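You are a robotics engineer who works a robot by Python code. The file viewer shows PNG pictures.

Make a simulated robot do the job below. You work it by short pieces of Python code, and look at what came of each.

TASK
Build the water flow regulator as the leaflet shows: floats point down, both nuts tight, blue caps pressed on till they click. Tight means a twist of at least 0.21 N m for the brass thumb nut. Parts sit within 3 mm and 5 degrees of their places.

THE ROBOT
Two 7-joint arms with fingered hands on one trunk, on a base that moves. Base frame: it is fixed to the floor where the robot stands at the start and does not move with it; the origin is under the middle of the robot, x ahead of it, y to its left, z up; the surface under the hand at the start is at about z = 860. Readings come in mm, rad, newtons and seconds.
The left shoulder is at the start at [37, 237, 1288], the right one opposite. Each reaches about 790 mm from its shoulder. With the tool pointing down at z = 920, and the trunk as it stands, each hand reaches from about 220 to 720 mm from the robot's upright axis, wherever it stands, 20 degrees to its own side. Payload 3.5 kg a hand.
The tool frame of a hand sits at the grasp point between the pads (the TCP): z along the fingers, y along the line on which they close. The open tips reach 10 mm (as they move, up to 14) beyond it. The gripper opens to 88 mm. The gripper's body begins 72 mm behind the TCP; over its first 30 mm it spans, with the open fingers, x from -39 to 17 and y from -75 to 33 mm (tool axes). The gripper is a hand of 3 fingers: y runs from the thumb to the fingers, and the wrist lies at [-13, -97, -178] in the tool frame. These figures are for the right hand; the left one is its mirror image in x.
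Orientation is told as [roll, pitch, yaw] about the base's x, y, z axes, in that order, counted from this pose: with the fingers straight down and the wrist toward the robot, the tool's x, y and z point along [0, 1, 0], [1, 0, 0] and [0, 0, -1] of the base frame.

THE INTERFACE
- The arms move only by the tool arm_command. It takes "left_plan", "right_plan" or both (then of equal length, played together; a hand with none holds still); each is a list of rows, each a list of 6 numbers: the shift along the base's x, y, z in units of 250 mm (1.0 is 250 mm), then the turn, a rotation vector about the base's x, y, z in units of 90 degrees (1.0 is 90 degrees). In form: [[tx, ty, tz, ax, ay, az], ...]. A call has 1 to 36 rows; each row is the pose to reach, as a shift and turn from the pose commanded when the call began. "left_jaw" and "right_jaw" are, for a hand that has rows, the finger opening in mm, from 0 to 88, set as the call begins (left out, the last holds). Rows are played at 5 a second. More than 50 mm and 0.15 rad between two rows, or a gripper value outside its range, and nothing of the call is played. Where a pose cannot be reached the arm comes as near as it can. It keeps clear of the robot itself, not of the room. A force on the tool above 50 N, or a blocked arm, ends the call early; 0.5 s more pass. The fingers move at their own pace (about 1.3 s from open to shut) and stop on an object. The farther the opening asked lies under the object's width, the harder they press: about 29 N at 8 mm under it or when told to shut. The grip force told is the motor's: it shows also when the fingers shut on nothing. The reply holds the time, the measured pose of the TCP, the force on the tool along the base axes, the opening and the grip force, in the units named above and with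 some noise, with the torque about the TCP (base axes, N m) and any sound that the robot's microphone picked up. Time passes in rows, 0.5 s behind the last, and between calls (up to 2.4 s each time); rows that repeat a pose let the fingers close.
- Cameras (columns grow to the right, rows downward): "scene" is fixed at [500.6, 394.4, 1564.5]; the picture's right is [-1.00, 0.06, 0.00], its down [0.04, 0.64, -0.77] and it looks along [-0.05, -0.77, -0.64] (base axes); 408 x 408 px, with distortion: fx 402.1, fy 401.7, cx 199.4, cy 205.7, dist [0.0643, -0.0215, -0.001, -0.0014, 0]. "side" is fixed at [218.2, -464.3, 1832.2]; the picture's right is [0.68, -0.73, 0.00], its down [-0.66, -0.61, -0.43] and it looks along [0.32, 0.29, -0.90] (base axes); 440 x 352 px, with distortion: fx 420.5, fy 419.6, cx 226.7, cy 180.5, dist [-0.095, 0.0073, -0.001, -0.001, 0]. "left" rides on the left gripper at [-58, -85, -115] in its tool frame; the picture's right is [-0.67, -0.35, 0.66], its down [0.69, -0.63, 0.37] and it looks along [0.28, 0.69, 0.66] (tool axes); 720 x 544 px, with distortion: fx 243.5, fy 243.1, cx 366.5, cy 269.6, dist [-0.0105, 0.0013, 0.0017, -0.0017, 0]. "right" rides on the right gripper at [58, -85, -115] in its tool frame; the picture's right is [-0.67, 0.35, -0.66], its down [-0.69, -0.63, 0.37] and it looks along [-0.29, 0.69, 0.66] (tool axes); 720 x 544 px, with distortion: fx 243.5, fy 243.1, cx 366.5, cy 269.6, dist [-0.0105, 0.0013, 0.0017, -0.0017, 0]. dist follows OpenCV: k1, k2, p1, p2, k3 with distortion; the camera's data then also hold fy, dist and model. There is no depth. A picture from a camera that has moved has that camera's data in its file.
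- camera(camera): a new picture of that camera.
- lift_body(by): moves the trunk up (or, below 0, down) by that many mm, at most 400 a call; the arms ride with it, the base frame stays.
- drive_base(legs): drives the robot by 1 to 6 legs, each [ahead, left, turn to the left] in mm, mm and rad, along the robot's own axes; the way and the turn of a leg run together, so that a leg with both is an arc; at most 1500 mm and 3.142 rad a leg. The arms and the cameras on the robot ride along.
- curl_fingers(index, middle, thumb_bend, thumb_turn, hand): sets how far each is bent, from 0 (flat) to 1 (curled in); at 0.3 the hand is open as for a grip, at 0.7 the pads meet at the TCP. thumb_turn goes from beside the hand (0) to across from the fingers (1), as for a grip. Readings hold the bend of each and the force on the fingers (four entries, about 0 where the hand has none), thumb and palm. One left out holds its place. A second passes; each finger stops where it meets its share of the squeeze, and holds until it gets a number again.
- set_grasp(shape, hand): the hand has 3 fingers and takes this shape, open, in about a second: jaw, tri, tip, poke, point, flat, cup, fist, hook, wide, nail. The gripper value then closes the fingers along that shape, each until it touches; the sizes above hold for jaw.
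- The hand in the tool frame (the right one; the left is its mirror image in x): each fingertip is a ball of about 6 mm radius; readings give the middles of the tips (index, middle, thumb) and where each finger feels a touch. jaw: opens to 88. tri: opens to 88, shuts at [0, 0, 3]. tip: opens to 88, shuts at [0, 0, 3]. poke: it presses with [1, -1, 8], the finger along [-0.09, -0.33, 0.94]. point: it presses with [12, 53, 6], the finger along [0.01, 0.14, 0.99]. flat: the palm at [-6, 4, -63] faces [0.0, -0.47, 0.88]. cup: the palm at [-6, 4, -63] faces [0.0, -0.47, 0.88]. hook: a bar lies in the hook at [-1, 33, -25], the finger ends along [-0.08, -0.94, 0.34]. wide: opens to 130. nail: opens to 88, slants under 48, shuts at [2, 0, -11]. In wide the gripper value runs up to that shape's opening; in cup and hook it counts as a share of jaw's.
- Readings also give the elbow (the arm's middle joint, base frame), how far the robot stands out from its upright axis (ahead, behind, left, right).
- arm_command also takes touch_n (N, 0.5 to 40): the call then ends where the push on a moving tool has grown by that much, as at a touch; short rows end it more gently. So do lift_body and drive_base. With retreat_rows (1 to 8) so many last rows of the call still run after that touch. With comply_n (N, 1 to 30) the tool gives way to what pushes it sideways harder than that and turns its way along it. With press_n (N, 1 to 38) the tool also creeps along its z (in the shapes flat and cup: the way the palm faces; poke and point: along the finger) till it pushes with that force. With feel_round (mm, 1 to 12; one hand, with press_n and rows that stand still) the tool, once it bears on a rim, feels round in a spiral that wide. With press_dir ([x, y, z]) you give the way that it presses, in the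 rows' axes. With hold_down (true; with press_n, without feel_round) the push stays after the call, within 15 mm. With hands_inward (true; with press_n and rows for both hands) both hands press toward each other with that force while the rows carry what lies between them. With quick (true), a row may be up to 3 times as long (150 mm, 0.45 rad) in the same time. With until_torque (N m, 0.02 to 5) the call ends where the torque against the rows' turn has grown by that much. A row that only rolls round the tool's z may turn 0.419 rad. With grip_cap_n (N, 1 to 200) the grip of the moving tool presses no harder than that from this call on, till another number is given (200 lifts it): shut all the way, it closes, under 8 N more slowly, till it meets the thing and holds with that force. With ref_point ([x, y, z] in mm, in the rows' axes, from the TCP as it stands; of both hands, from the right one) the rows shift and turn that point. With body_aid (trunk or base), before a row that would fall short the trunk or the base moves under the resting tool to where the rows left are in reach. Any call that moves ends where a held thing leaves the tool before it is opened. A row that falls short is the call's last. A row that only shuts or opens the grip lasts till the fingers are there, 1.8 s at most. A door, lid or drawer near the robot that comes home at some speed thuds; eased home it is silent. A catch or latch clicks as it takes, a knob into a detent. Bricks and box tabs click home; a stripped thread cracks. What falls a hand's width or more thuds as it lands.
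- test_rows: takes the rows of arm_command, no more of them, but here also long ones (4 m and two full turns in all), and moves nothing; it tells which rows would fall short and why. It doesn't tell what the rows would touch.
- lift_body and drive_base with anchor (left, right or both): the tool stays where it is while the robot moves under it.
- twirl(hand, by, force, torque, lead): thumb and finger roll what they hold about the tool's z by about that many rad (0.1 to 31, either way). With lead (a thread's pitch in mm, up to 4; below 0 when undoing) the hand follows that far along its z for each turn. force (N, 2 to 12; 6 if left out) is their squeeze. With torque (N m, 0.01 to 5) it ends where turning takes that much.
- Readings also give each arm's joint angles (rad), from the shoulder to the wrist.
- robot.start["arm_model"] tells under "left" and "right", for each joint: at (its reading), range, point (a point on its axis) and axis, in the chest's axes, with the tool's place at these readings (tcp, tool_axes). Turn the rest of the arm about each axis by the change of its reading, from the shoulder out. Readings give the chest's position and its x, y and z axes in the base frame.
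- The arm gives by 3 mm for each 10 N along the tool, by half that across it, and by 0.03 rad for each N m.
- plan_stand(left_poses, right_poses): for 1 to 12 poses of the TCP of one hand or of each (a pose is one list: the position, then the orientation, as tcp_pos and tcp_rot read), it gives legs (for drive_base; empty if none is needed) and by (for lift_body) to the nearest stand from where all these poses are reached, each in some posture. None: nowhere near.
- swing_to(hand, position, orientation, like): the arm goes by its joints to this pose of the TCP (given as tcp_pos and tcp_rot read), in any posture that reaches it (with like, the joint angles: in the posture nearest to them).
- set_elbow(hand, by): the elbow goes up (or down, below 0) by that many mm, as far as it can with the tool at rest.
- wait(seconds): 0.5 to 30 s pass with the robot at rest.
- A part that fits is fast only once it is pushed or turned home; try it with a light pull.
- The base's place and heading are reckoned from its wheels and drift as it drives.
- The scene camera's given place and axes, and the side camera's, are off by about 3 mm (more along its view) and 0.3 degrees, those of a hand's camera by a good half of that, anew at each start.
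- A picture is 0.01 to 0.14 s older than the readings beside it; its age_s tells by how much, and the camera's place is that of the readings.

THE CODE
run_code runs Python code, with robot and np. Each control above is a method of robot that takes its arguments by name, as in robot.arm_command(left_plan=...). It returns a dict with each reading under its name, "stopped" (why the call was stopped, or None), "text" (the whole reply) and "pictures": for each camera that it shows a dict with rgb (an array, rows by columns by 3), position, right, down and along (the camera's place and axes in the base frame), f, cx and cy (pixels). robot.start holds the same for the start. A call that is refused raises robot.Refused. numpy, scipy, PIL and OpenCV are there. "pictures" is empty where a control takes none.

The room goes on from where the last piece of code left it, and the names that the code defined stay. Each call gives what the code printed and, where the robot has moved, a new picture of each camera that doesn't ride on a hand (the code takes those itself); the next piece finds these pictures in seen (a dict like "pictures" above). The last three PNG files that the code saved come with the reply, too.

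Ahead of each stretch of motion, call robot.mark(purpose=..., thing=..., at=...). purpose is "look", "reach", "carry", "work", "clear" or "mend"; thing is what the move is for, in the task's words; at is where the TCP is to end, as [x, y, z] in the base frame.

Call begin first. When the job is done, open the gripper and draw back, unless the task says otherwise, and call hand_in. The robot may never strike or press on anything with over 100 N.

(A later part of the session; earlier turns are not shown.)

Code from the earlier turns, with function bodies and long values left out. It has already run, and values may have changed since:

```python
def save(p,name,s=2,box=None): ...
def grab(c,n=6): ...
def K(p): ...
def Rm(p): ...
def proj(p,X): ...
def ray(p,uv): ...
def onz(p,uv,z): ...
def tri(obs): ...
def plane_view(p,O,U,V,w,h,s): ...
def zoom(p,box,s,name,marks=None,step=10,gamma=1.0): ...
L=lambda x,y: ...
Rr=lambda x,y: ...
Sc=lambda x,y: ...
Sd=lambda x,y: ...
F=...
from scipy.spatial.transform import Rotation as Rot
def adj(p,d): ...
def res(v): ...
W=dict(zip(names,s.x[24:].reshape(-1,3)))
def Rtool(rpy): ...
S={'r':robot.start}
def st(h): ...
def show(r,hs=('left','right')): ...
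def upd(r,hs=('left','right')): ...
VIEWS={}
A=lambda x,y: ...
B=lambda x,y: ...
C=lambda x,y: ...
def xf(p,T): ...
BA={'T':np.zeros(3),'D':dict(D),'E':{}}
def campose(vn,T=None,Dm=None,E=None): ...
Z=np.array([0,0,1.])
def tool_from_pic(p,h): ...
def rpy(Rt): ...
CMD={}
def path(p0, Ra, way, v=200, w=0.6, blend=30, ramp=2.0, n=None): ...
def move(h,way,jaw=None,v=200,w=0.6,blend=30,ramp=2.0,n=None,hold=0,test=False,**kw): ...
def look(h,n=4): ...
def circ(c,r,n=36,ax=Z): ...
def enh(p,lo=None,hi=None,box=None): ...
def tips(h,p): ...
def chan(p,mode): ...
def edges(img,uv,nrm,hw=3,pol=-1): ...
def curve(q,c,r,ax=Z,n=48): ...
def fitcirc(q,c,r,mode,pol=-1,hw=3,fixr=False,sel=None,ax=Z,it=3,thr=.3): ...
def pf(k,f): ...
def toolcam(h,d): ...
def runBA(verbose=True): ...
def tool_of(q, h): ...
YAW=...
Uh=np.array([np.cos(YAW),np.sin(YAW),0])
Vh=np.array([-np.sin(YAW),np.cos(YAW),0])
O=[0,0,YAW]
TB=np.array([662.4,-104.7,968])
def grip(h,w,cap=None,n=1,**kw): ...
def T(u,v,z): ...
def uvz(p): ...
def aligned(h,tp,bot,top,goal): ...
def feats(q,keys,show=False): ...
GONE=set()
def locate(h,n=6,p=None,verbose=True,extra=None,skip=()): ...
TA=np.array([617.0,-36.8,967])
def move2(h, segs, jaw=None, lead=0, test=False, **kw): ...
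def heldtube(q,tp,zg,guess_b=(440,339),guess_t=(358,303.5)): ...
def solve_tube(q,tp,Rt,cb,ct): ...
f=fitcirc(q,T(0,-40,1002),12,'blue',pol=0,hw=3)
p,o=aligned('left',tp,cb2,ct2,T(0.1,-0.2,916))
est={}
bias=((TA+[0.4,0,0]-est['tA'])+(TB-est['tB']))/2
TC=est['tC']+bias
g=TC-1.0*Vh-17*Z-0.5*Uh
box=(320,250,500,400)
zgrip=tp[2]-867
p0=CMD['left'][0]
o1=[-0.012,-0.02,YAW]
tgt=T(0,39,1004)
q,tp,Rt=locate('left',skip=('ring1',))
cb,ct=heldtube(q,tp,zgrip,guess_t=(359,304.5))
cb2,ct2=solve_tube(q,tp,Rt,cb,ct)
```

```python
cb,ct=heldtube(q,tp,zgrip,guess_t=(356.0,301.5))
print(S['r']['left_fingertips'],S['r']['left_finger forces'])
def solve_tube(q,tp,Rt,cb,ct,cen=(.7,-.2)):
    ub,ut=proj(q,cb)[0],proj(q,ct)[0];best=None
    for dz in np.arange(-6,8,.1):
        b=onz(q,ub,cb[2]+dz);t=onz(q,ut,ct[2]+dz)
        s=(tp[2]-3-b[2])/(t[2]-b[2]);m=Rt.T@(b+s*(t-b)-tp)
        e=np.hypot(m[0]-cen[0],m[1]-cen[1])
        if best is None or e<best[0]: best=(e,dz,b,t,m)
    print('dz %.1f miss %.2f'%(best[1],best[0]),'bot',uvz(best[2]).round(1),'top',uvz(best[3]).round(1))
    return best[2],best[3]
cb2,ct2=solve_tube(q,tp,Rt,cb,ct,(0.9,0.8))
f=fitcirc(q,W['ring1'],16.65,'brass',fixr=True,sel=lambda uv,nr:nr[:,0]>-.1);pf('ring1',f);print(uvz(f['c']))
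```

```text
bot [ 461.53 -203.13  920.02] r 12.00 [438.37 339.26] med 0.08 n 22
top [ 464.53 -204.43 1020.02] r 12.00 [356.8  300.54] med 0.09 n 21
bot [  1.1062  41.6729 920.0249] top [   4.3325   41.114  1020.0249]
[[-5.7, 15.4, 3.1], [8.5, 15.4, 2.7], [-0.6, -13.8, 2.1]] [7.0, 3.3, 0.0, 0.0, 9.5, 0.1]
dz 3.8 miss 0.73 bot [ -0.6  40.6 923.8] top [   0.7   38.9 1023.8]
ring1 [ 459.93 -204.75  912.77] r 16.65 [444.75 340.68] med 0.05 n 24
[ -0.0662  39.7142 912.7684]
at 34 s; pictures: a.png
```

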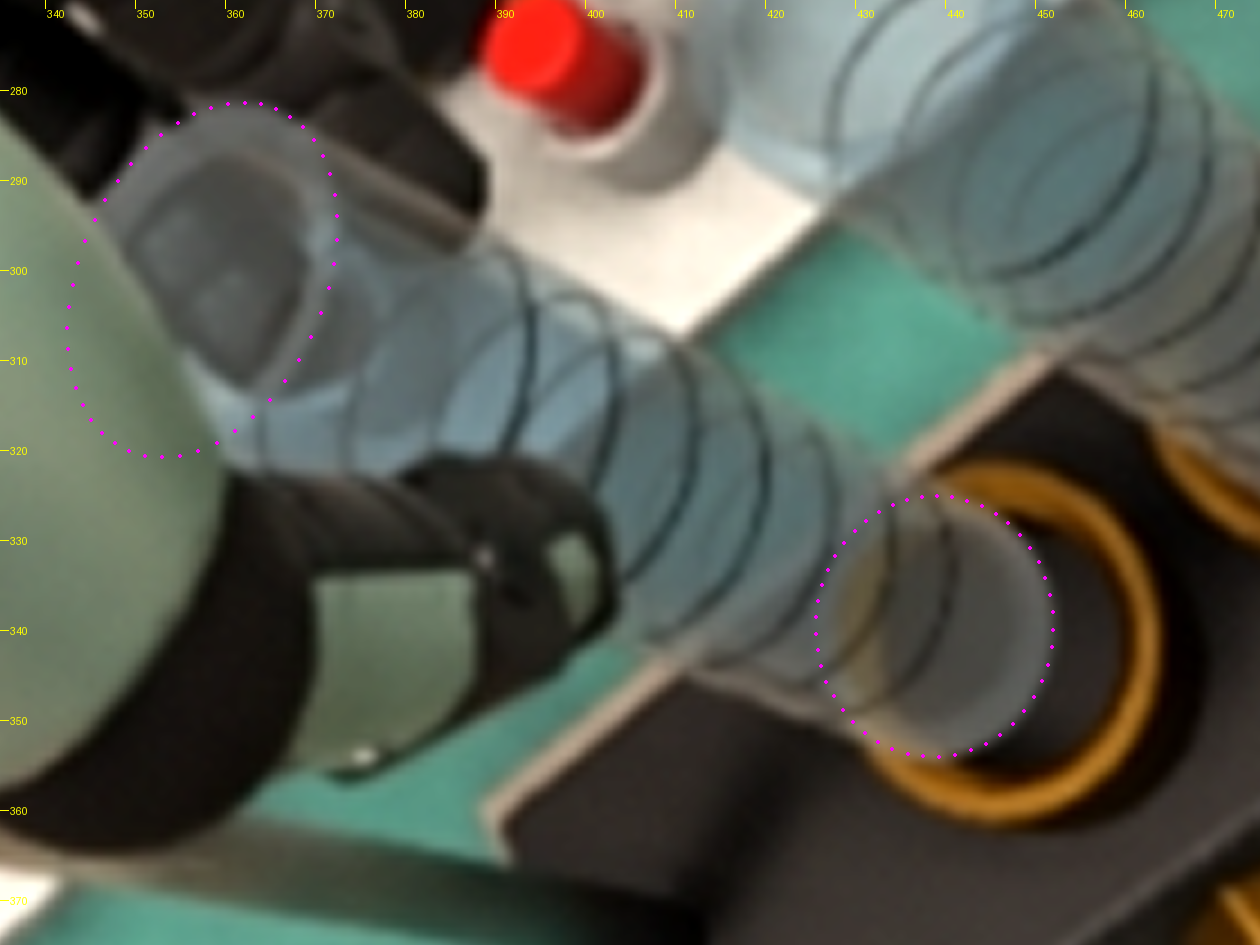

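```python
p,o=aligned('left',tp,cb2,ct2,T(0,39.8,916));print(uvz(p),o)
r=move('left',[(p,o),(p-17.5*Z,o)],v=25,w=.15,blend=1,ramp=.5,touch_n=3)
GONE.add('ring1')
q,tp,Rt=locate('left')
box=(335,270,475,375)
zoom(enh(q,box=box),box,8,'a.png')
zoom(q,(0,0,720,544),2,'b.png',step=50)
```

```text
[ -0.4468  39.5855 996.18  ] [-0.0289 -0.0331 -0.2384]
t 35.7 stopped: stopped in row 6 (left hand): the force on the tool changed by as much as was asked; the commanded pose now lies on the row's line, as far along as the tool got
  left [459.2, -207.2, 980.2] [-0.024, -0.029, -0.235] F [0.5, 0.1, 1.3] T [-0.02, 0.02, 0.03] w 19.5 gf 12.4
  > left joints allow a turn about the tool's z of: [5.585, -0.698]
  > stopped in row 6 (left hand): the force on the tool changed by as much as was asked; the commanded pose now lies on the row's line, as far along as the tool got
  CMD reset to [ 459.7 -205.9  981.2]
 loc ['scr_nl', 'scr_nr', 'holeR', 'fl3'] d [ 0.0569  0.9713 -0.0723  0.0004 -0.0007 -0.0015] maxres 0.17
 tool uvz [ -0.76  39.14 980.78] [-0.0253 -0.0287 -0.2359] | cmd [ -0.01  38.55 981.22] [-0.0289 -0.0331 -0.2384] | read [ -0.2   37.16 980.2 ] elbow [-184.  313. 1058.]
at 36 s; pictures: scene, side, a.png, b.png
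```

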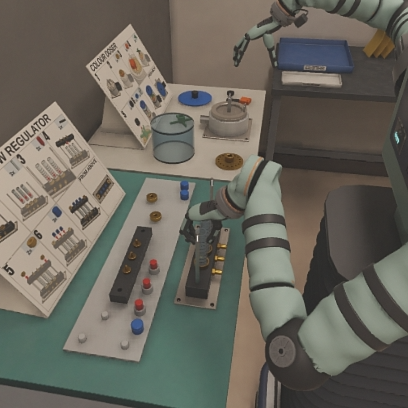

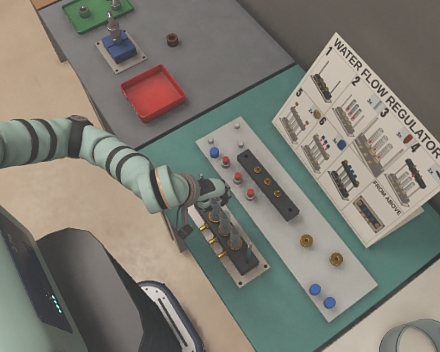

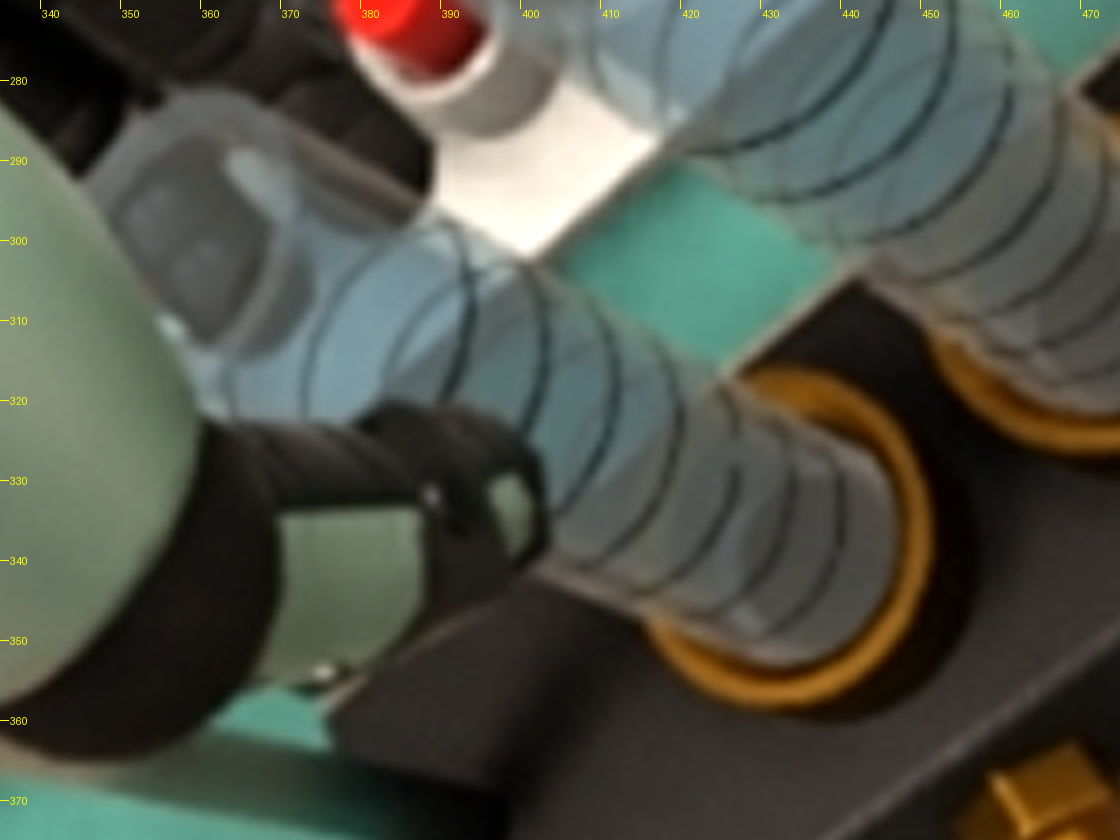

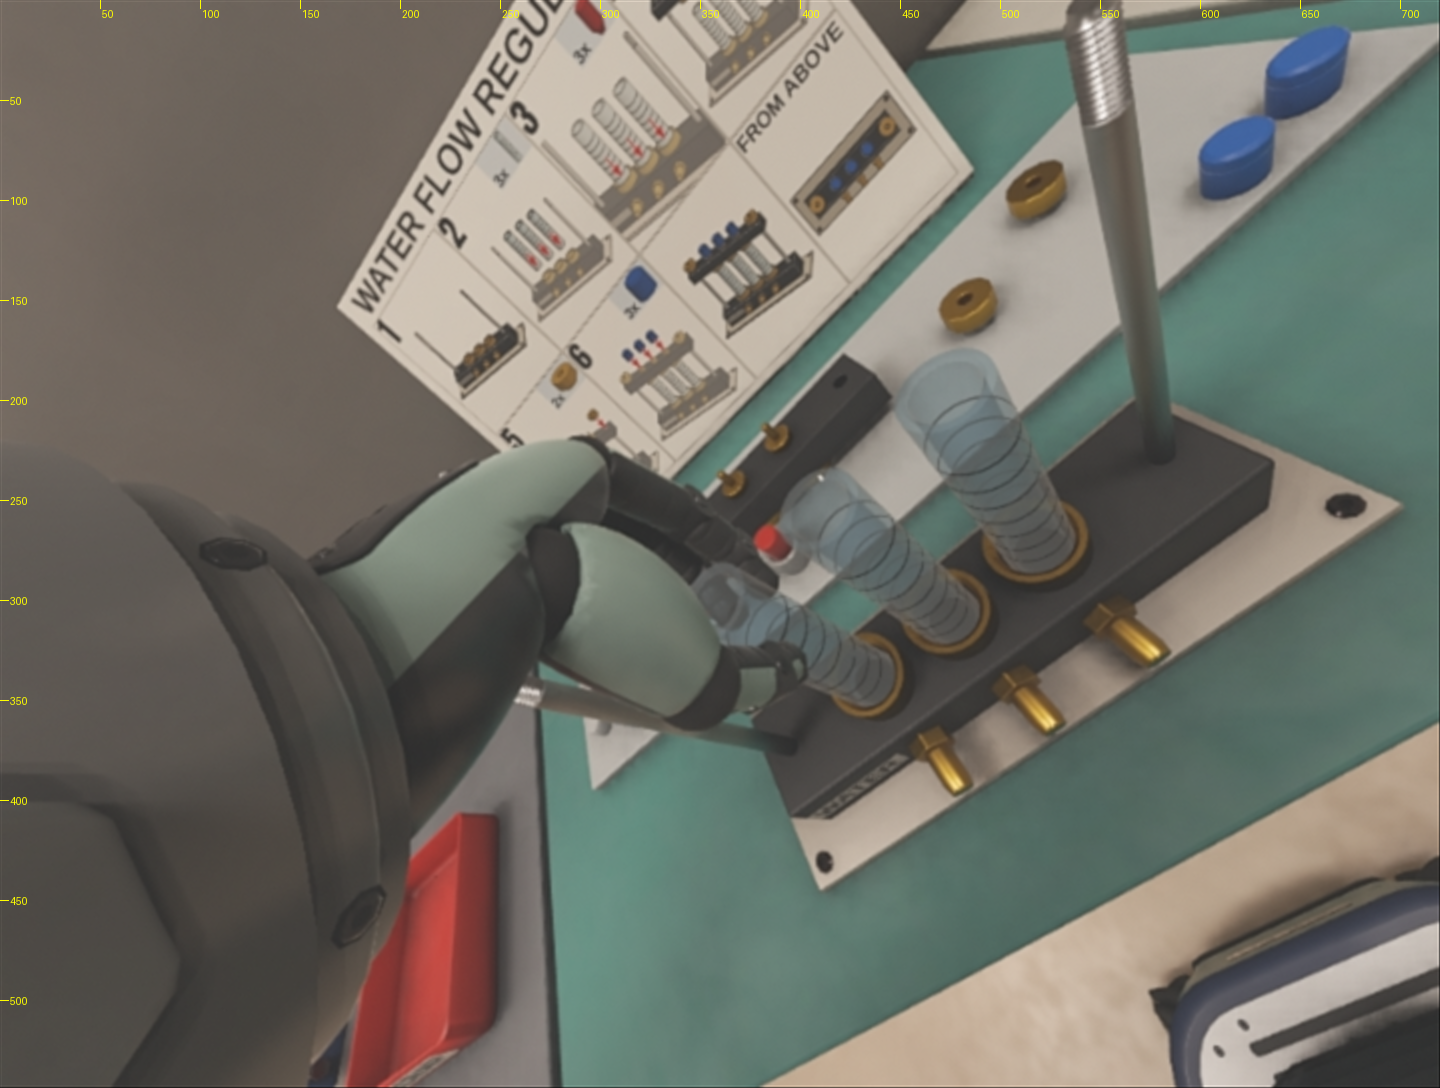

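```python
CMD['left']=(tp,Rt)
def hand_spheres(h,w):
    t=w/2+6
    s=[(-58,-85,-115,22),(-62,-95,-125,30),(-30,-72,-122,22),(12,-55,-122,48),(12,-64,-134,50),(13,-97,-178,60),(8,-25,-88,34),(3,5,-75,26),
       (0,-t,2,8),(0,-t-6,-10,10),(0,-t-12,-22,12),(0,-40,-42,17),(3,-40,-68,21),
       (-5,t,3,7),(9,t,3,7),(-5,t+8,-12,8),(9,t+8,-12,8),(-7,t+14,-30,9),(11,t+14,-30,9),(2,t+10,-52,20)]
    s=np.array(s,float)
    if h=='right': s[:,0]*=-1
    return s
def segd(P,a,b):
    d=b-a;t=np.clip(((P-a)@d)/(d@d),0,1);return np.linalg.norm(P-a-t[:,None]*d,axis=1)
OBS={'rodL':(T(0,90,900),T(0,90,1038),4),'rodR':(T(0,-90,900),T(0,-90,1038),4)}
for v in(-40,0,40): OBS['tube%d'%v]=(T(0,v,900),T(0,v,994),13)
def clear(h,poses,w,skip=()):
    s=hand_spheres(h,w);worst={}
    for i,(p,Rt) in enumerate(poses):
        P=p+s[:,:3]@Rt.T
        for k,(a,b,r) in OBS.items():
            if k in skip: continue
            d=segd(P,a,b)-r-s[:,3];j=d.argmin()
            if k not in worst or d[j]<worst[k][0]: worst[k]=(round(float(d[j]),1),i,int(j))
    return worst
def poses_of(h,segs,cur=None):
    cur=cur or CMD[h];out=[]
    for way,opt in segs:
        o=dict(opt);o['n']=40
        rr,end=path(*cur,way,**o)
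        out+=[(cur[0]+x[:3]*250,Rot.from_rotvec(x[3:]*np.pi/2).as_matrix()@cur[1]) for x in rr];cur=end
    return out
def Oy(deg): return [0,0,YAW+np.radians(deg)]
for k in ['fl1','fl2','fl3','cap1','holeL','holeR','bar_nl','bar_nr','bar_fl','bar_fr','nut1','nut2','cap2','cap3','rodLtop','rodRtop']: print(k,uvz(W[k]).round(1))
for k,a in [('fl1',-50),('fl2',-70),('fl3',-90),('fl3',-100)]:
    g=W[k]-4*Z;print(k,a,clear('left',[(g,Rtool(Oy(a)))],28))
    print(robot.plan_stand(left_poses=[list(g)+Oy(a)])['text'].replace('\n',' '))
for v,a in [(40,-20),(-40,-35),(0,-70)]: print(v,a,clear('left',[(T(0,v,1015),Rtool(Oy(a)))],26))
# float: length from the side view
box=(365,255,415,300);zoom(enh(q,0,230),box,16,'a.png',step=5,marks=proj(q,np.vstack([circ(W['fl3'],7.8),circ(W['fl3']-33*Z,12),circ(W['fl3']-19*Z,12)])))
```

```text
fl1 [107.5 159.5 899.9]
fl2 [107.4 104.7 899.9]
fl3 [107.4  49.6 899.4]
cap1 [ 99.5 200.6 888.1]
holeL [154.8 137.  900.9]
holeR [158.9 -42.6 899.8]
bar_nl [136.  149.9 901.3]
bar_nr [140.8 -57.3 900.5]
bar_fl [172.6 151.9 899.8]
bar_fr [177.1 -57.  899.7]
nut1 [ 150.3 -121.9  884.1]
nut2 [ 180.  -196.9  884.8]
cap2 [  94.7 -224.2  887.1]
cap3 [ 103.5 -266.1  887.3]
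rodLtop [   0.2   90.  1041.5]
rodRtop [   0.6  -89.7 1040.1]
fl1 -50 {'rodL': (68.4, 0, 1), 'rodR': (237.4, 0, 19), 'tube-40': (186.2, 0, 19), 'tube0': (151.3, 0, 1), 'tube40': (111.8, 0, 1)}
legs: [] by: -100.0
fl2 -70 {'rodL': (50.4, 0, 1), 'rodR': (181.5, 0, 19), 'tube-40': (134.4, 0, 19), 'tube0': (109.3, 0, 19), 'tube40': (88.4, 0, 7)}
legs: [] by: -100.0
fl3 -90 {'rodL': (37.1, 0, 1), 'rodR': (130.9, 0, 19), 'tube-40': (91.6, 0, 19), 'tube0': (78.2, 0, 19), 'tube40': (71.5, 0, 7)}
legs: [] by: -200.0
fl3 -100 {'rodL': (55.7, 0, 1), 'rodR': (127.3, 0, 19), 'tube-40': (87.1, 0, 19), 'tube0': (73.0, 0, 19), 'tube40': (70.6, 0, 7)}
legs: [] by: -200.0
40 -20 {'rodL': (33.0, 0, 10), 'rodR': (102.9, 0, 17), 'tube-40': (52.9, 0, 13), 'tube0': (17.6, 0, 13), 'tube40': (5.9, 0, 8)}
-40 -35 {'rodL': (86.2, 0, 3), 'rodR': (21.9, 0, 17), 'tube-40': (5.9, 0, 8), 'tube0': (17.1, 0, 8), 'tube40': (52.3, 0, 8)}
0 -70 {'rodL': (36.4, 0, 11), 'rodR': (44.2, 0, 17), 'tube-40': (7.3, 0, 13), 'tube0': (5.9, 0, 8), 'tube40': (8.9, 0, 8)}
at 36 s; pictures: scene, side, a.png
```

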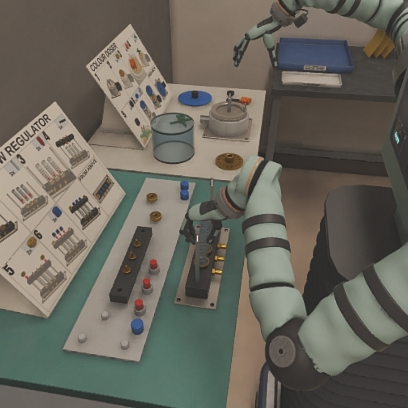

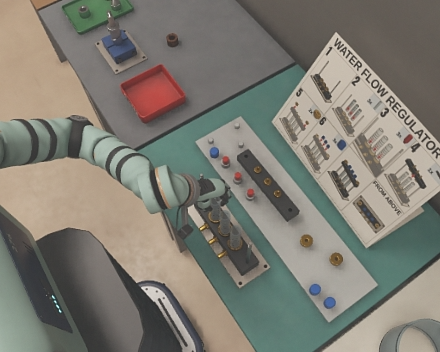

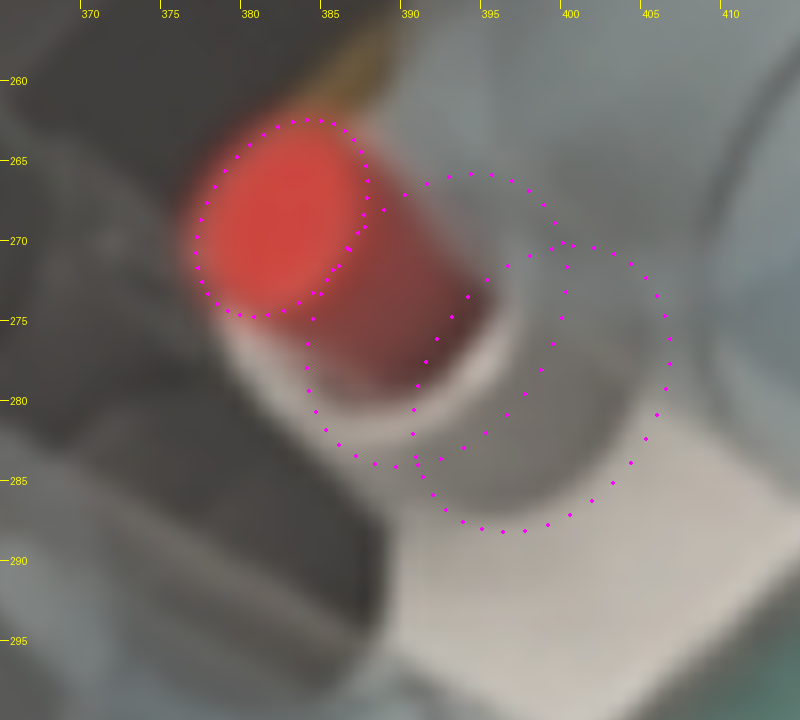

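```python
def segs_to_float(k,a,start):
    g=W[k]-3.5*Z
    return [([(start+60*Z,O),(T(70,70,1065),Oy(a*.4)),(g+115*Z,Oy(a)),(g+25*Z,Oy(a))],dict(v=200,blend=30,ramp=1.5)),([(g,Oy(a))],dict(v=80,ramp=1))]
for k,a in [('fl1',-50),('fl2',-70),('fl3',-80),('fl3',-90),('fl3',-100)]:
    sg=segs_to_float(k,a,tp);print(k,a,clear('left',poses_of('left',sg)[8:],30))
    move2('left',sg,test=True)
```

```text
fl1 -50 {'rodL': (25.2, 1, 8), 'rodR': (129.0, 0, 13), 'tube-40': (85.9, 0, 8), 'tube0': (54.0, 0, 8), 'tube40': (33.9, 0, 8)}
16 every row is in reach
left fingertips at the last pose, as now bent (base frame): [[595.0, -131.0, 891.0], [608.0, -123.0, 891.0], [587.0, -102.0, 892.0]]
fl2 -70 {'rodL': (23.9, 1, 8), 'rodR': (130.5, 0, 13), 'tube-40': (89.7, 0, 13), 'tube0': (57.7, 0, 8), 'tube40': (36.6, 0, 8)}
18 every row is in reach
left fingertips at the last pose, as now bent (base frame): [[576.0, -183.0, 891.0], [591.0, -181.0, 891.0], [579.0, -154.0, 892.0]]
fl3 -80 {'rodL': (17.9, 71, 1), 'rodR': (130.6, 0, 13), 'tube-40': (90.1, 0, 13), 'tube0': (59.1, 0, 8), 'tube40': (37.5, 0, 8)}
20 every row is in reach
left fingertips at the last pose, as now bent (base frame): [[560.0, -236.0, 890.0], [575.0, -236.0, 890.0], [568.0, -207.0, 891.0]]
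fl3 -90 {'rodL': (23.0, 1, 8), 'rodR': (130.2, 71, 19), 'tube-40': (90.3, 0, 13), 'tube0': (60.3, 0, 8), 'tube40': (38.4, 0, 8)}
21 every row is in reach
left fingertips at the last pose, as now bent (base frame): [[558.0, -235.0, 890.0], [573.0, -237.0, 890.0], [571.0, -208.0, 891.0]]
fl3 -100 {'rodL': (22.5, 0, 8), 'rodR': (126.5, 71, 19), 'tube-40': (86.5, 71, 19), 'tube0': (61.4, 0, 8), 'tube40': (39.1, 0, 8)}
23 every row is in reach
left fingertips at the last pose, as now bent (base frame): [[556.0, -233.0, 890.0], [570.0, -238.0, 890.0], [573.0, -209.0, 891.0]]
at 36 s; pictures: scene, side
```

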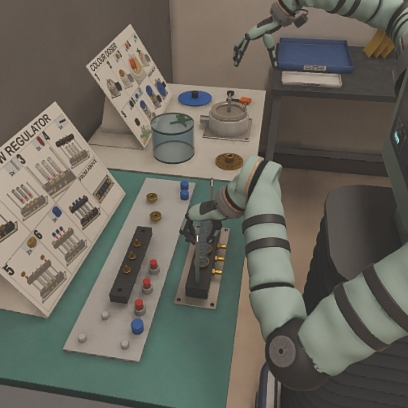

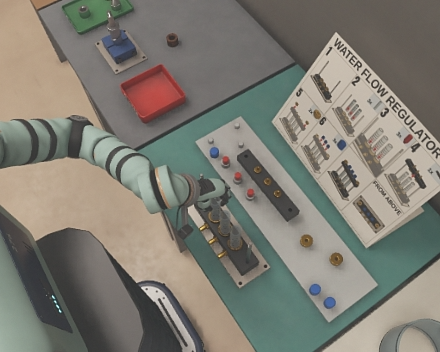

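```python
def grasp_pose(c,a,off=(1.2,-0.3),dz=-3.5,h='left'):
    Rt=Rtool(Oy(a));return np.array(c)+dz*Z-Rt@np.array([off[0]*(1 if h=='left' else -1),off[1],0])
a=-58;g=grasp_pose(W['fl1'],a)
sg=[([(tp+65*Z,O),(T(70,65,1068),Oy(a*.35)),(g+115*Z,Oy(a)),(g+22*Z,Oy(a))],dict(v=200,blend=30,ramp=2))]
print(clear('left',poses_of('left',sg)[8:],36))
robot.mark(purpose='reach',thing='first float',at=g.round(1).tolist())
move2('left',sg,jaw=36,lead=1)
q,tp,Rt=locate('left')
zoom(q,(0,0,720,544),2,'b.png',step=50,marks=proj(q,np.array([W[k] for k in W if k[:2] in('fl','ca','ho','sc')])))
box=(330,250,480,400)
zoom(enh(q,0,220),box,7,'a.png',marks=proj(q,circ(W['fl1'],7.8)))
```

```text
{'rodL': (27.3, 1, 8), 'rodR': (129.6, 0, 13), 'tube-40': (88.3, 0, 8), 'tube0': (57.4, 0, 8), 'tube40': (38.7, 0, 8)}
t 40.0 stopped: None
  left [592.0, -115.3, 916.7] [-0.002, -0.007, -1.249] F [0.8, 0.0, -0.1] T [0.01, -0.03, 0.01] w 36.5 gf 0.1
  > left joints allow a turn about the tool's z of: [1.396, -2.269]
 loc ['scr_fl', 'scr_fr', 'fl1', 'fl2', 'fl3', 'cap1'] d [-0.937   0.8804  0.1831 -0.0021 -0.0009 -0.001 ] maxres 0.65
 tool uvz [106.74 159.65 917.33] [-0.0036 -0.0043 -1.2517] | cmd [106.62 158.6  918.43] [ 0.      0.     -1.2512] | read [107.09 157.88 916.7 ] elbow [-201.  358. 1069.]
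at 40 s; pictures: scene, side, b.png, a.png
```

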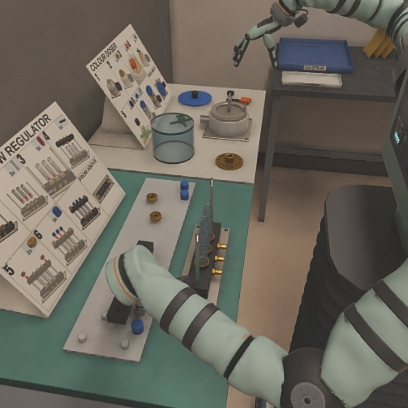

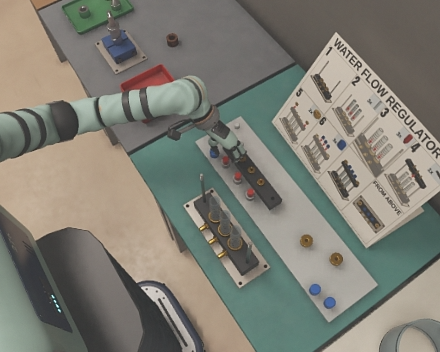

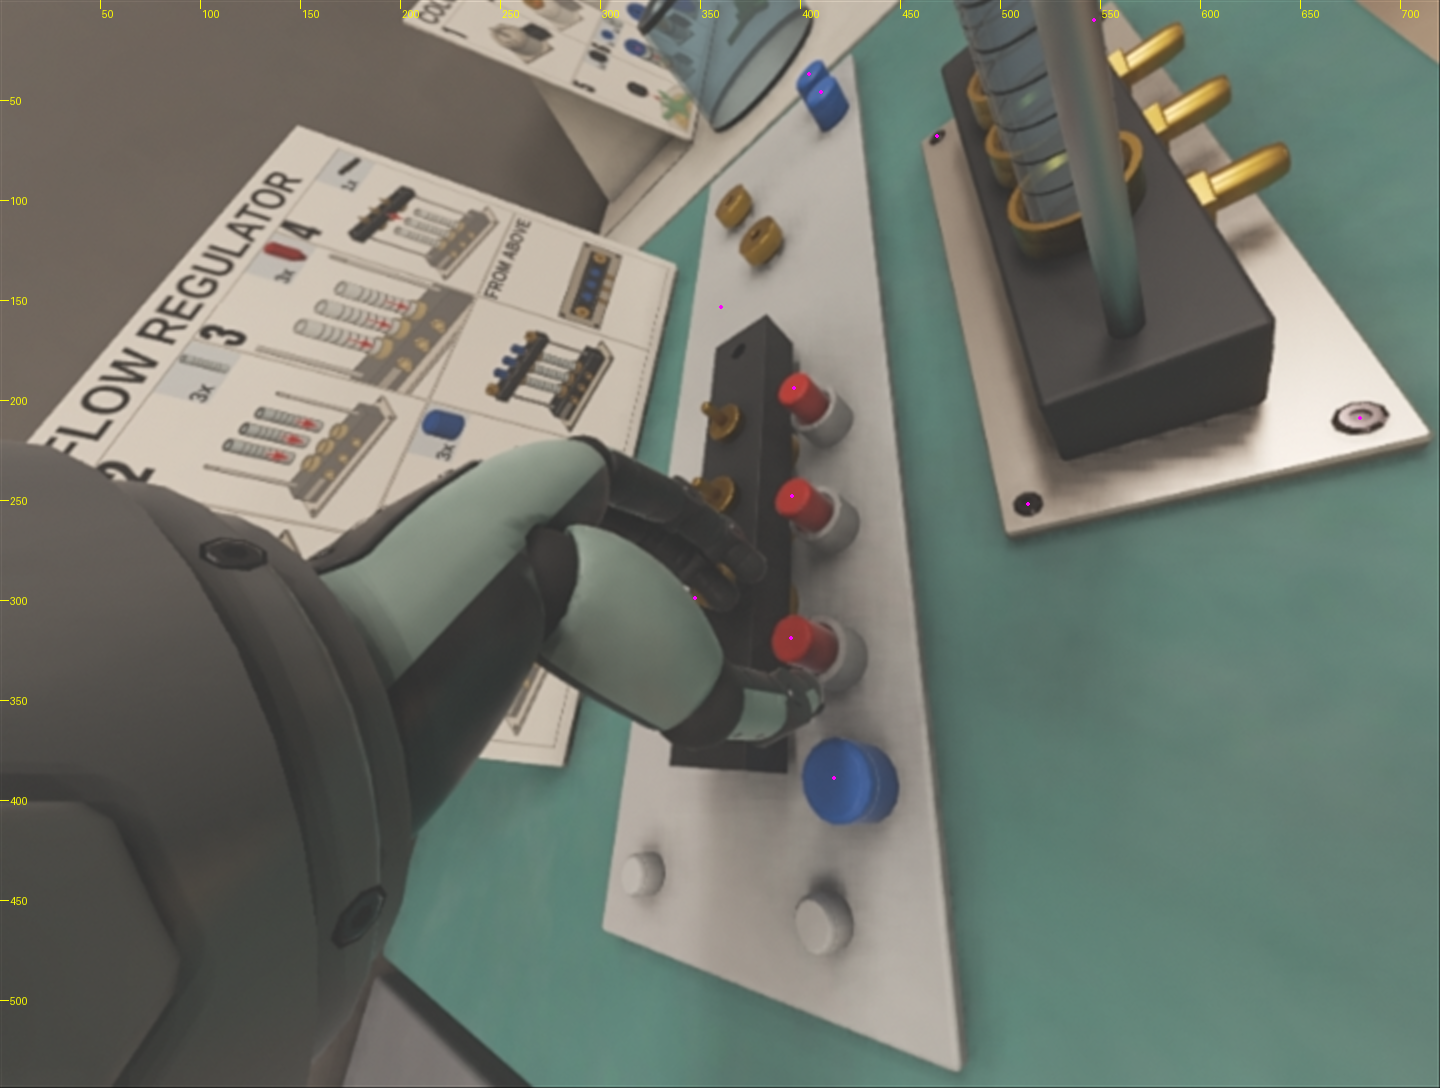

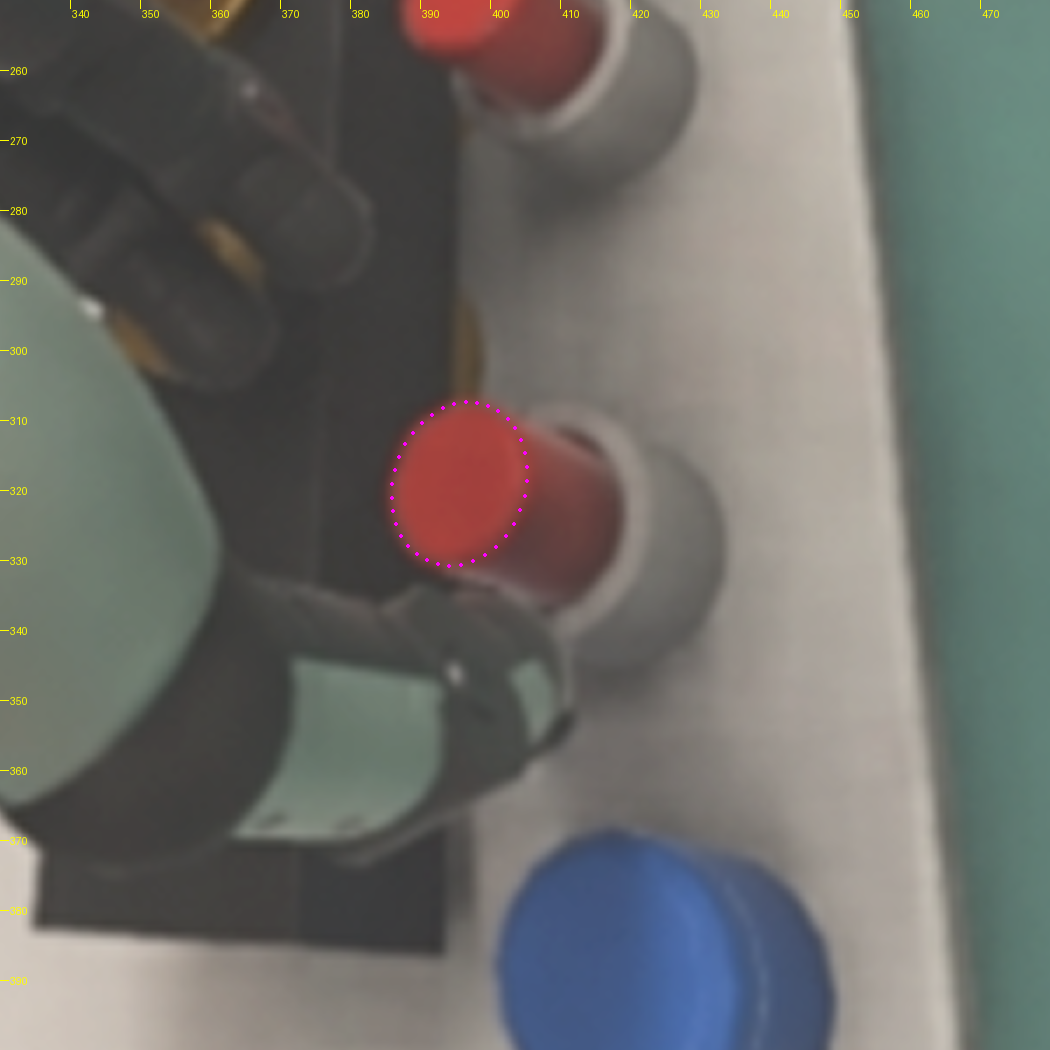

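```python
print(S['r']['text'])
QF1=q
Ps={c:grab(c,8) for c in ('scene','side')}
Qs={c:xf(adj(Ps[c],BA['D'][c]),BA['T']) for c in Ps}
ks=[k for k in W if k[:2] in('fl','ca','ho','sc','ba','nu')]
zoom(Qs['side'],(175,95,385,330),6,'a.png',gamma=.8,marks=proj(Qs['side'],np.array([W[k] for k in ks])))
zoom(Qs['scene'],(55,170,245,370),7,'b.png',gamma=.8,marks=proj(Qs['scene'],np.array([W[k] for k in ks])))
zoom(enh(q,0,200),(290,130,450,480),4,'c.png')
```

```text
time: 40.0
left_tcp_pos: [592.0, -115.3, 916.7]
left_tcp_rot: [-0.002, -0.007, -1.249]
left_ft_force: [0.8, 0.0, -0.1]
left_ft_torque: [0.01, -0.03, 0.01]
left_gripper_width: 36.5
left_gripper_force: 0.1
left_shape: jaw
left_bend: [0.54, 0.54, 0.52, 1.0]
left_finger forces: [0.0, 0.2, 0.0, 0.1, 0.1, 0.0]
left_fingertips: [[-4.6, 24.3, 3.1], [9.8, 22.4, 2.9], [1.1, -23.6, 1.7]]
left_joint angles: [0.583, 0.529, -0.431, 1.44, 1.442, -1.388, -0.182]
left_elbow: [339.8, 151.8, 1069.4]
right_tcp_pos: [290.7, -655.8, 1172.5]
right_tcp_rot: [0.002, 0.002, -0.243]
right_ft_force: [-0.3, 0.5, 0.2]
right_ft_torque: [0.0, 0.01, 0.03]
right_gripper_width: 87.6
right_gripper_force: 0.0
right_shape: jaw
right_bend: [0.3, 0.3, 0.3, 0.97]
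right_finger forces: [0.0, 0.1, 0.0, 0.1, 0.1, 0.1]
right_fingertips: [[4.5, 49.0, 1.9], [-8.4, 49.8, 2.2], [0.3, -50.2, 1.4]]
right_joint angles: [-0.379, 1.464, 0.698, 2.161, 1.854, -1.522, 0.888]
right_elbow: [-80.2, -671.3, 1265.7]
left joints allow a turn about the tool's z of: [1.396, -2.269]
trunk travel left (down, up): [-352.0, 102.0]
robot x, y, heading: [50.5, -144.6, -0.241]
stands out: [557.0, 256.0, 438.0, 605.0]
chest position: [36.5, -142.7, 1277.3]
chest axes: [[0.9703, -0.2401, -0.0304], [0.2402, 0.9707, 0.0009], [0.0293, -0.0082, 0.9995]]
at 40 s; pictures: a.png, b.png, c.png
```

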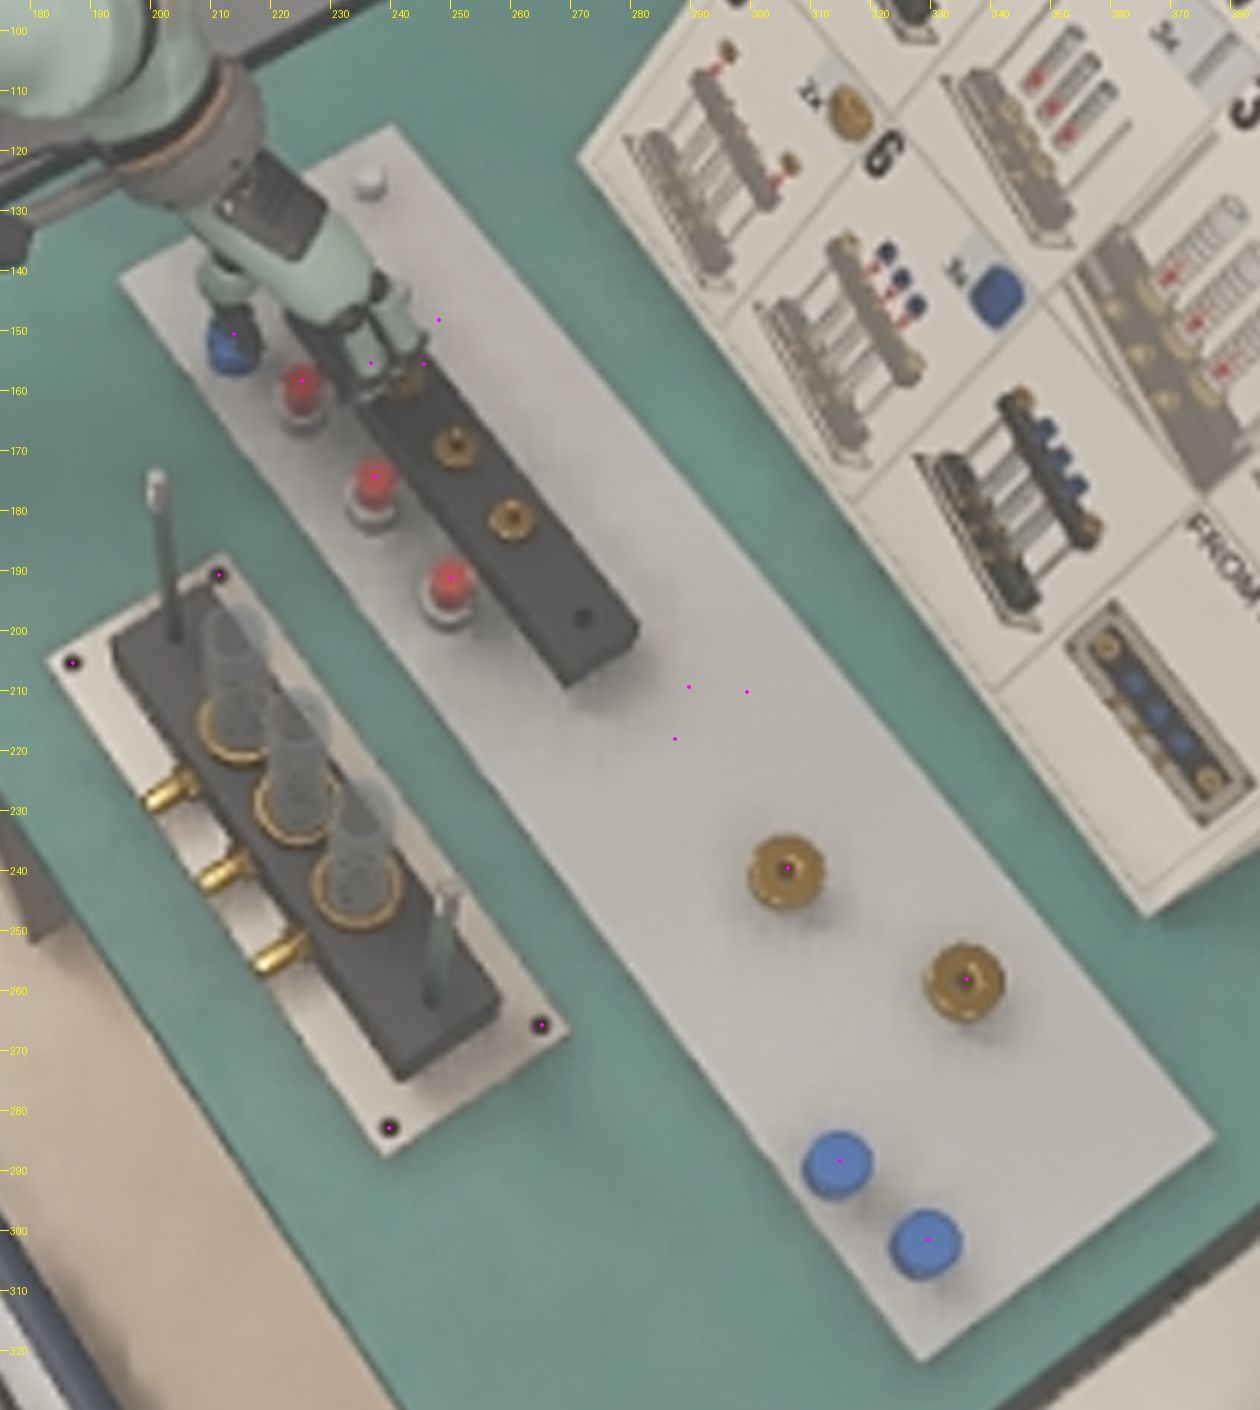

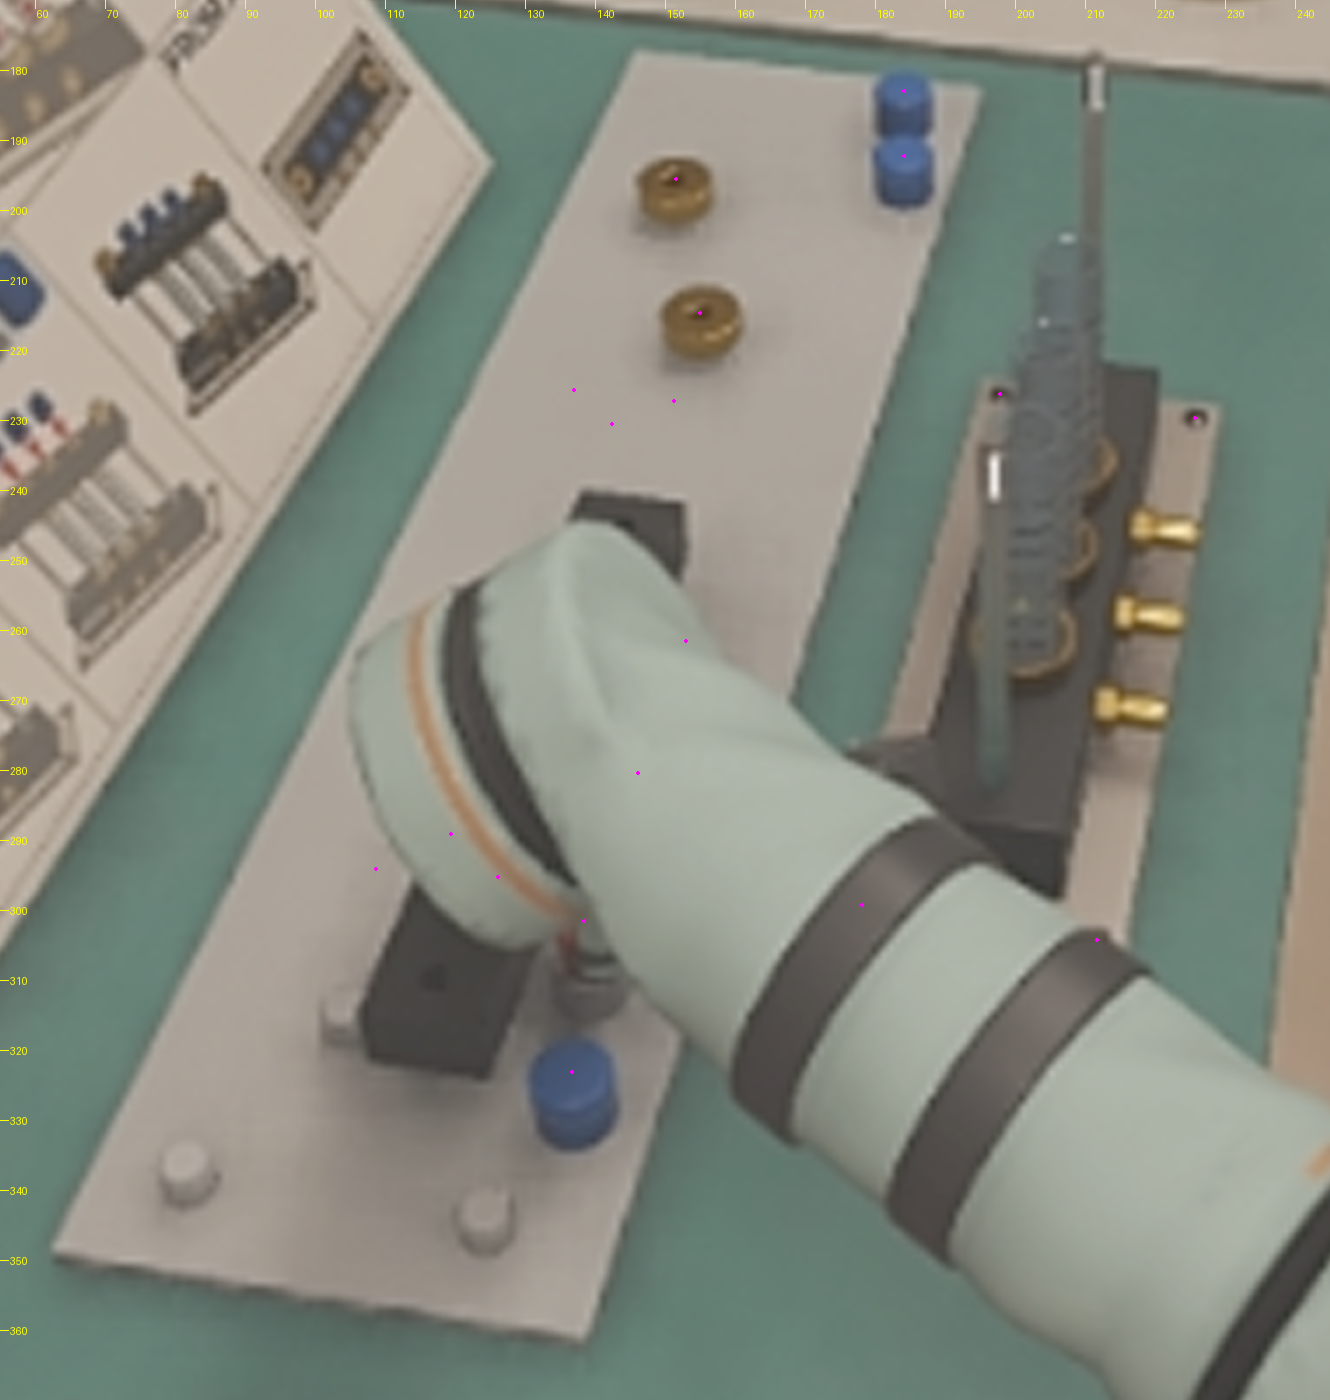

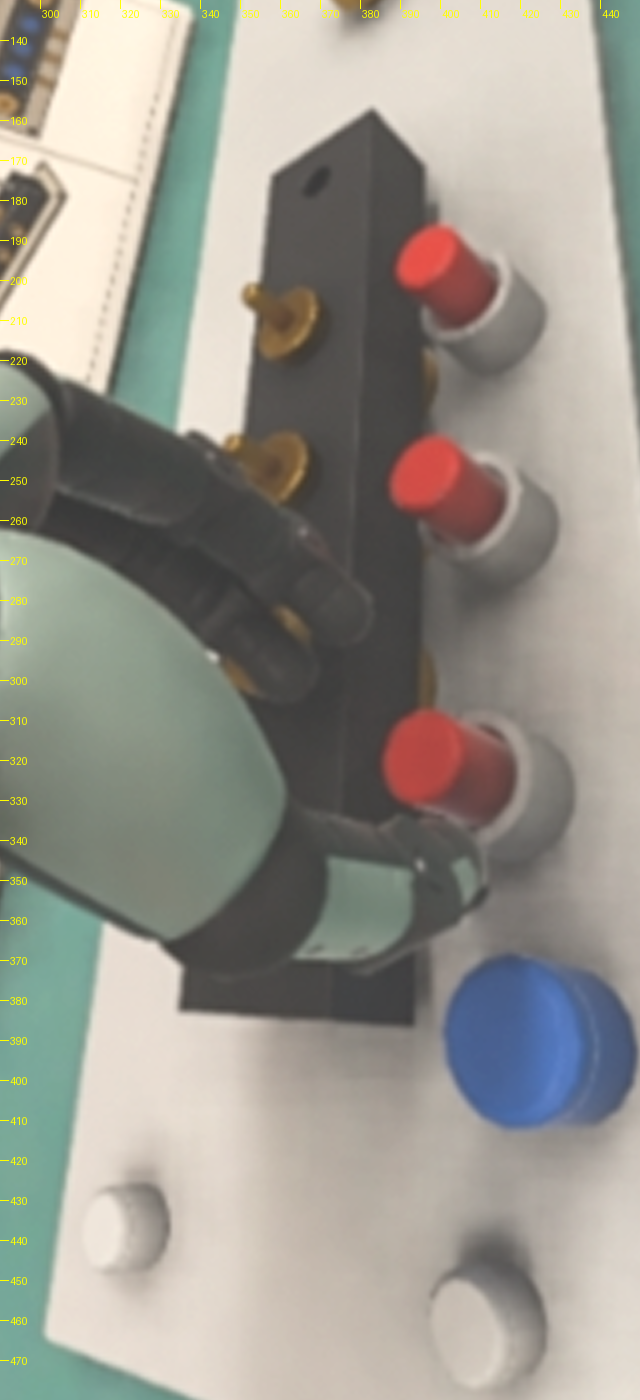

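```python
Cc=lambda x,y:(290+x/4,130+y/4)
def tr(obs):
    X,e=tri(obs);return uvz(X).round(1),e
print('holeR',tr([(Qs['side'],Sd(583,618)),(q,Cc(317,181))]))
print('holeL',uvz(onz(Qs['scene'],Sc(433,977),900.3)))
print('d3',tr([(Qs['side'],Sd(512,521)),(q,Cc(289,322))]))
print('d2',uvz(onz(Qs['side'],Sd(456,448),902)))
print('nr',tr([(Qs['scene'],Sc(686,503)),(q,Cc(373,108))]),'fr',tr([(Qs['scene'],Sc(581,490)),(q,Cc(272,176)),(Qs['side'],Sd(640,627))]))
print('nl top',uvz(onz(q,Cc(329,1019),900.3)),'fl top',uvz(onz(q,Cc(178,1010),900.3)),'nl bottom',[uvz(onz(q,Cc(415,1026),z)).round(1) for z in (876,878,880,882)])
print('near edge',[uvz(onz(q,Cc(*p),900.3)).round(1) for p in [(357,500),(346,760)]])
print('stem3 top',[uvz(onz(q,Cc(253,294),z)).round(1) for z in (914,917,920,923)])
```

```text
holeR (array([141.2,   5.2, 900.6]), [0.0, 0.0])
holeL [143.4258 185.4256 900.3   ]
d3 (array([141.2,  54.8, 905.8]), [0.3, 0.3])
d2 [142.5814  96.4008 902.    ]
nr (array([123.6,  -9.1, 900.4]), [0.2, 0.2]) fr (array([159.5, -10.2, 899.2]), [0.7, 0.3, 0.9])
nl top [124.4329 199.6386 900.3   ] fl top [159.9751 199.4125 900.3   ] nl bottom [array([125.1, 199.5, 876. ]), array([123.7, 199.6, 878. ]), array([122.3, 199.6, 880. ]), array([120.9, 199.6, 882. ])]
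near edge [array([123.5, 105.6, 900.3]), array([123.4, 158.3, 900.3])]
stem3 top [array([145.8,  49.9, 914. ]), array([142.5,  53.8, 917. ]), array([139.1,  57.8, 920. ]), array([135.7,  61.7, 923. ])]
at 40 s; pictures: none, as the robot has not moved
```

```python
W['holeR']=T(141.2,5.2,900.4);W['holeL']=T(142.6,185.2,900.4)
for v_ in VIEWS.values():
    for k in list(v_['obs']):
        if k.startswith(('hole','bar_')): v_['obs'].pop(k)
for k in list(W):
    if k.startswith(('bar_','stem','tA','tB','tC')): W.pop(k)
GONE|={'holeL','holeR'}
CMD['left']=(tp,Rt)
a=-100;g=grasp_pose(W['fl1'],a)
sg=[([(g+18*Z,Oy(a))],dict(v=100,w=.62,ramp=1)),([(g,Oy(a))],dict(v=50,ramp=1))]
print(clear('left',poses_of('left',sg),30))
robot.mark(purpose='reach',thing='first float',at=g.round(1).tolist())
move2('left',sg,jaw=28)
q,tp,Rt=locate('left',skip=('fl1',))
print('float in tool',Rt.T@(W['fl1']-tp))
box=(320,250,470,400)
zoom(enh(q,0,200),box,7,'a.png',marks=proj(q,circ(W['fl1'],7.8)))
```

```text
{'rodL': (85.2, 0, 1), 'rodR': (217.5, 39, 19), 'tube-40': (164.4, 39, 19), 'tube0': (131.6, 79, 19), 'tube40': (102.7, 79, 19)}
t 42.2 stopped: None
  left [592.5, -116.8, 895.4] [0.0, 0.002, -1.985] F [0.3, 0.2, 0.8] T [-0.01, 0.01, 0.05] w 29.2 gf 0.0
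  > left joints allow a turn about the tool's z of: [0.524, -2.967]
 loc ['scr_nl', 'scr_fl', 'cap1'] d [-0.3141  0.9904 -0.2399 -0.0002 -0.0014 -0.0046] maxres 0.37
 tool uvz [106.87 158.82 897.25] [ 0.0002  0.0031 -1.9896] | cmd [106.24 159.4  896.43] [ 0.      0.     -1.9842] | read [107.93 156.54 895.4 ] elbow [-141.  321. 1108.]
float in tool [ 0.481  -0.7747 -2.6732]
at 42 s; pictures: scene, side, a.png
```

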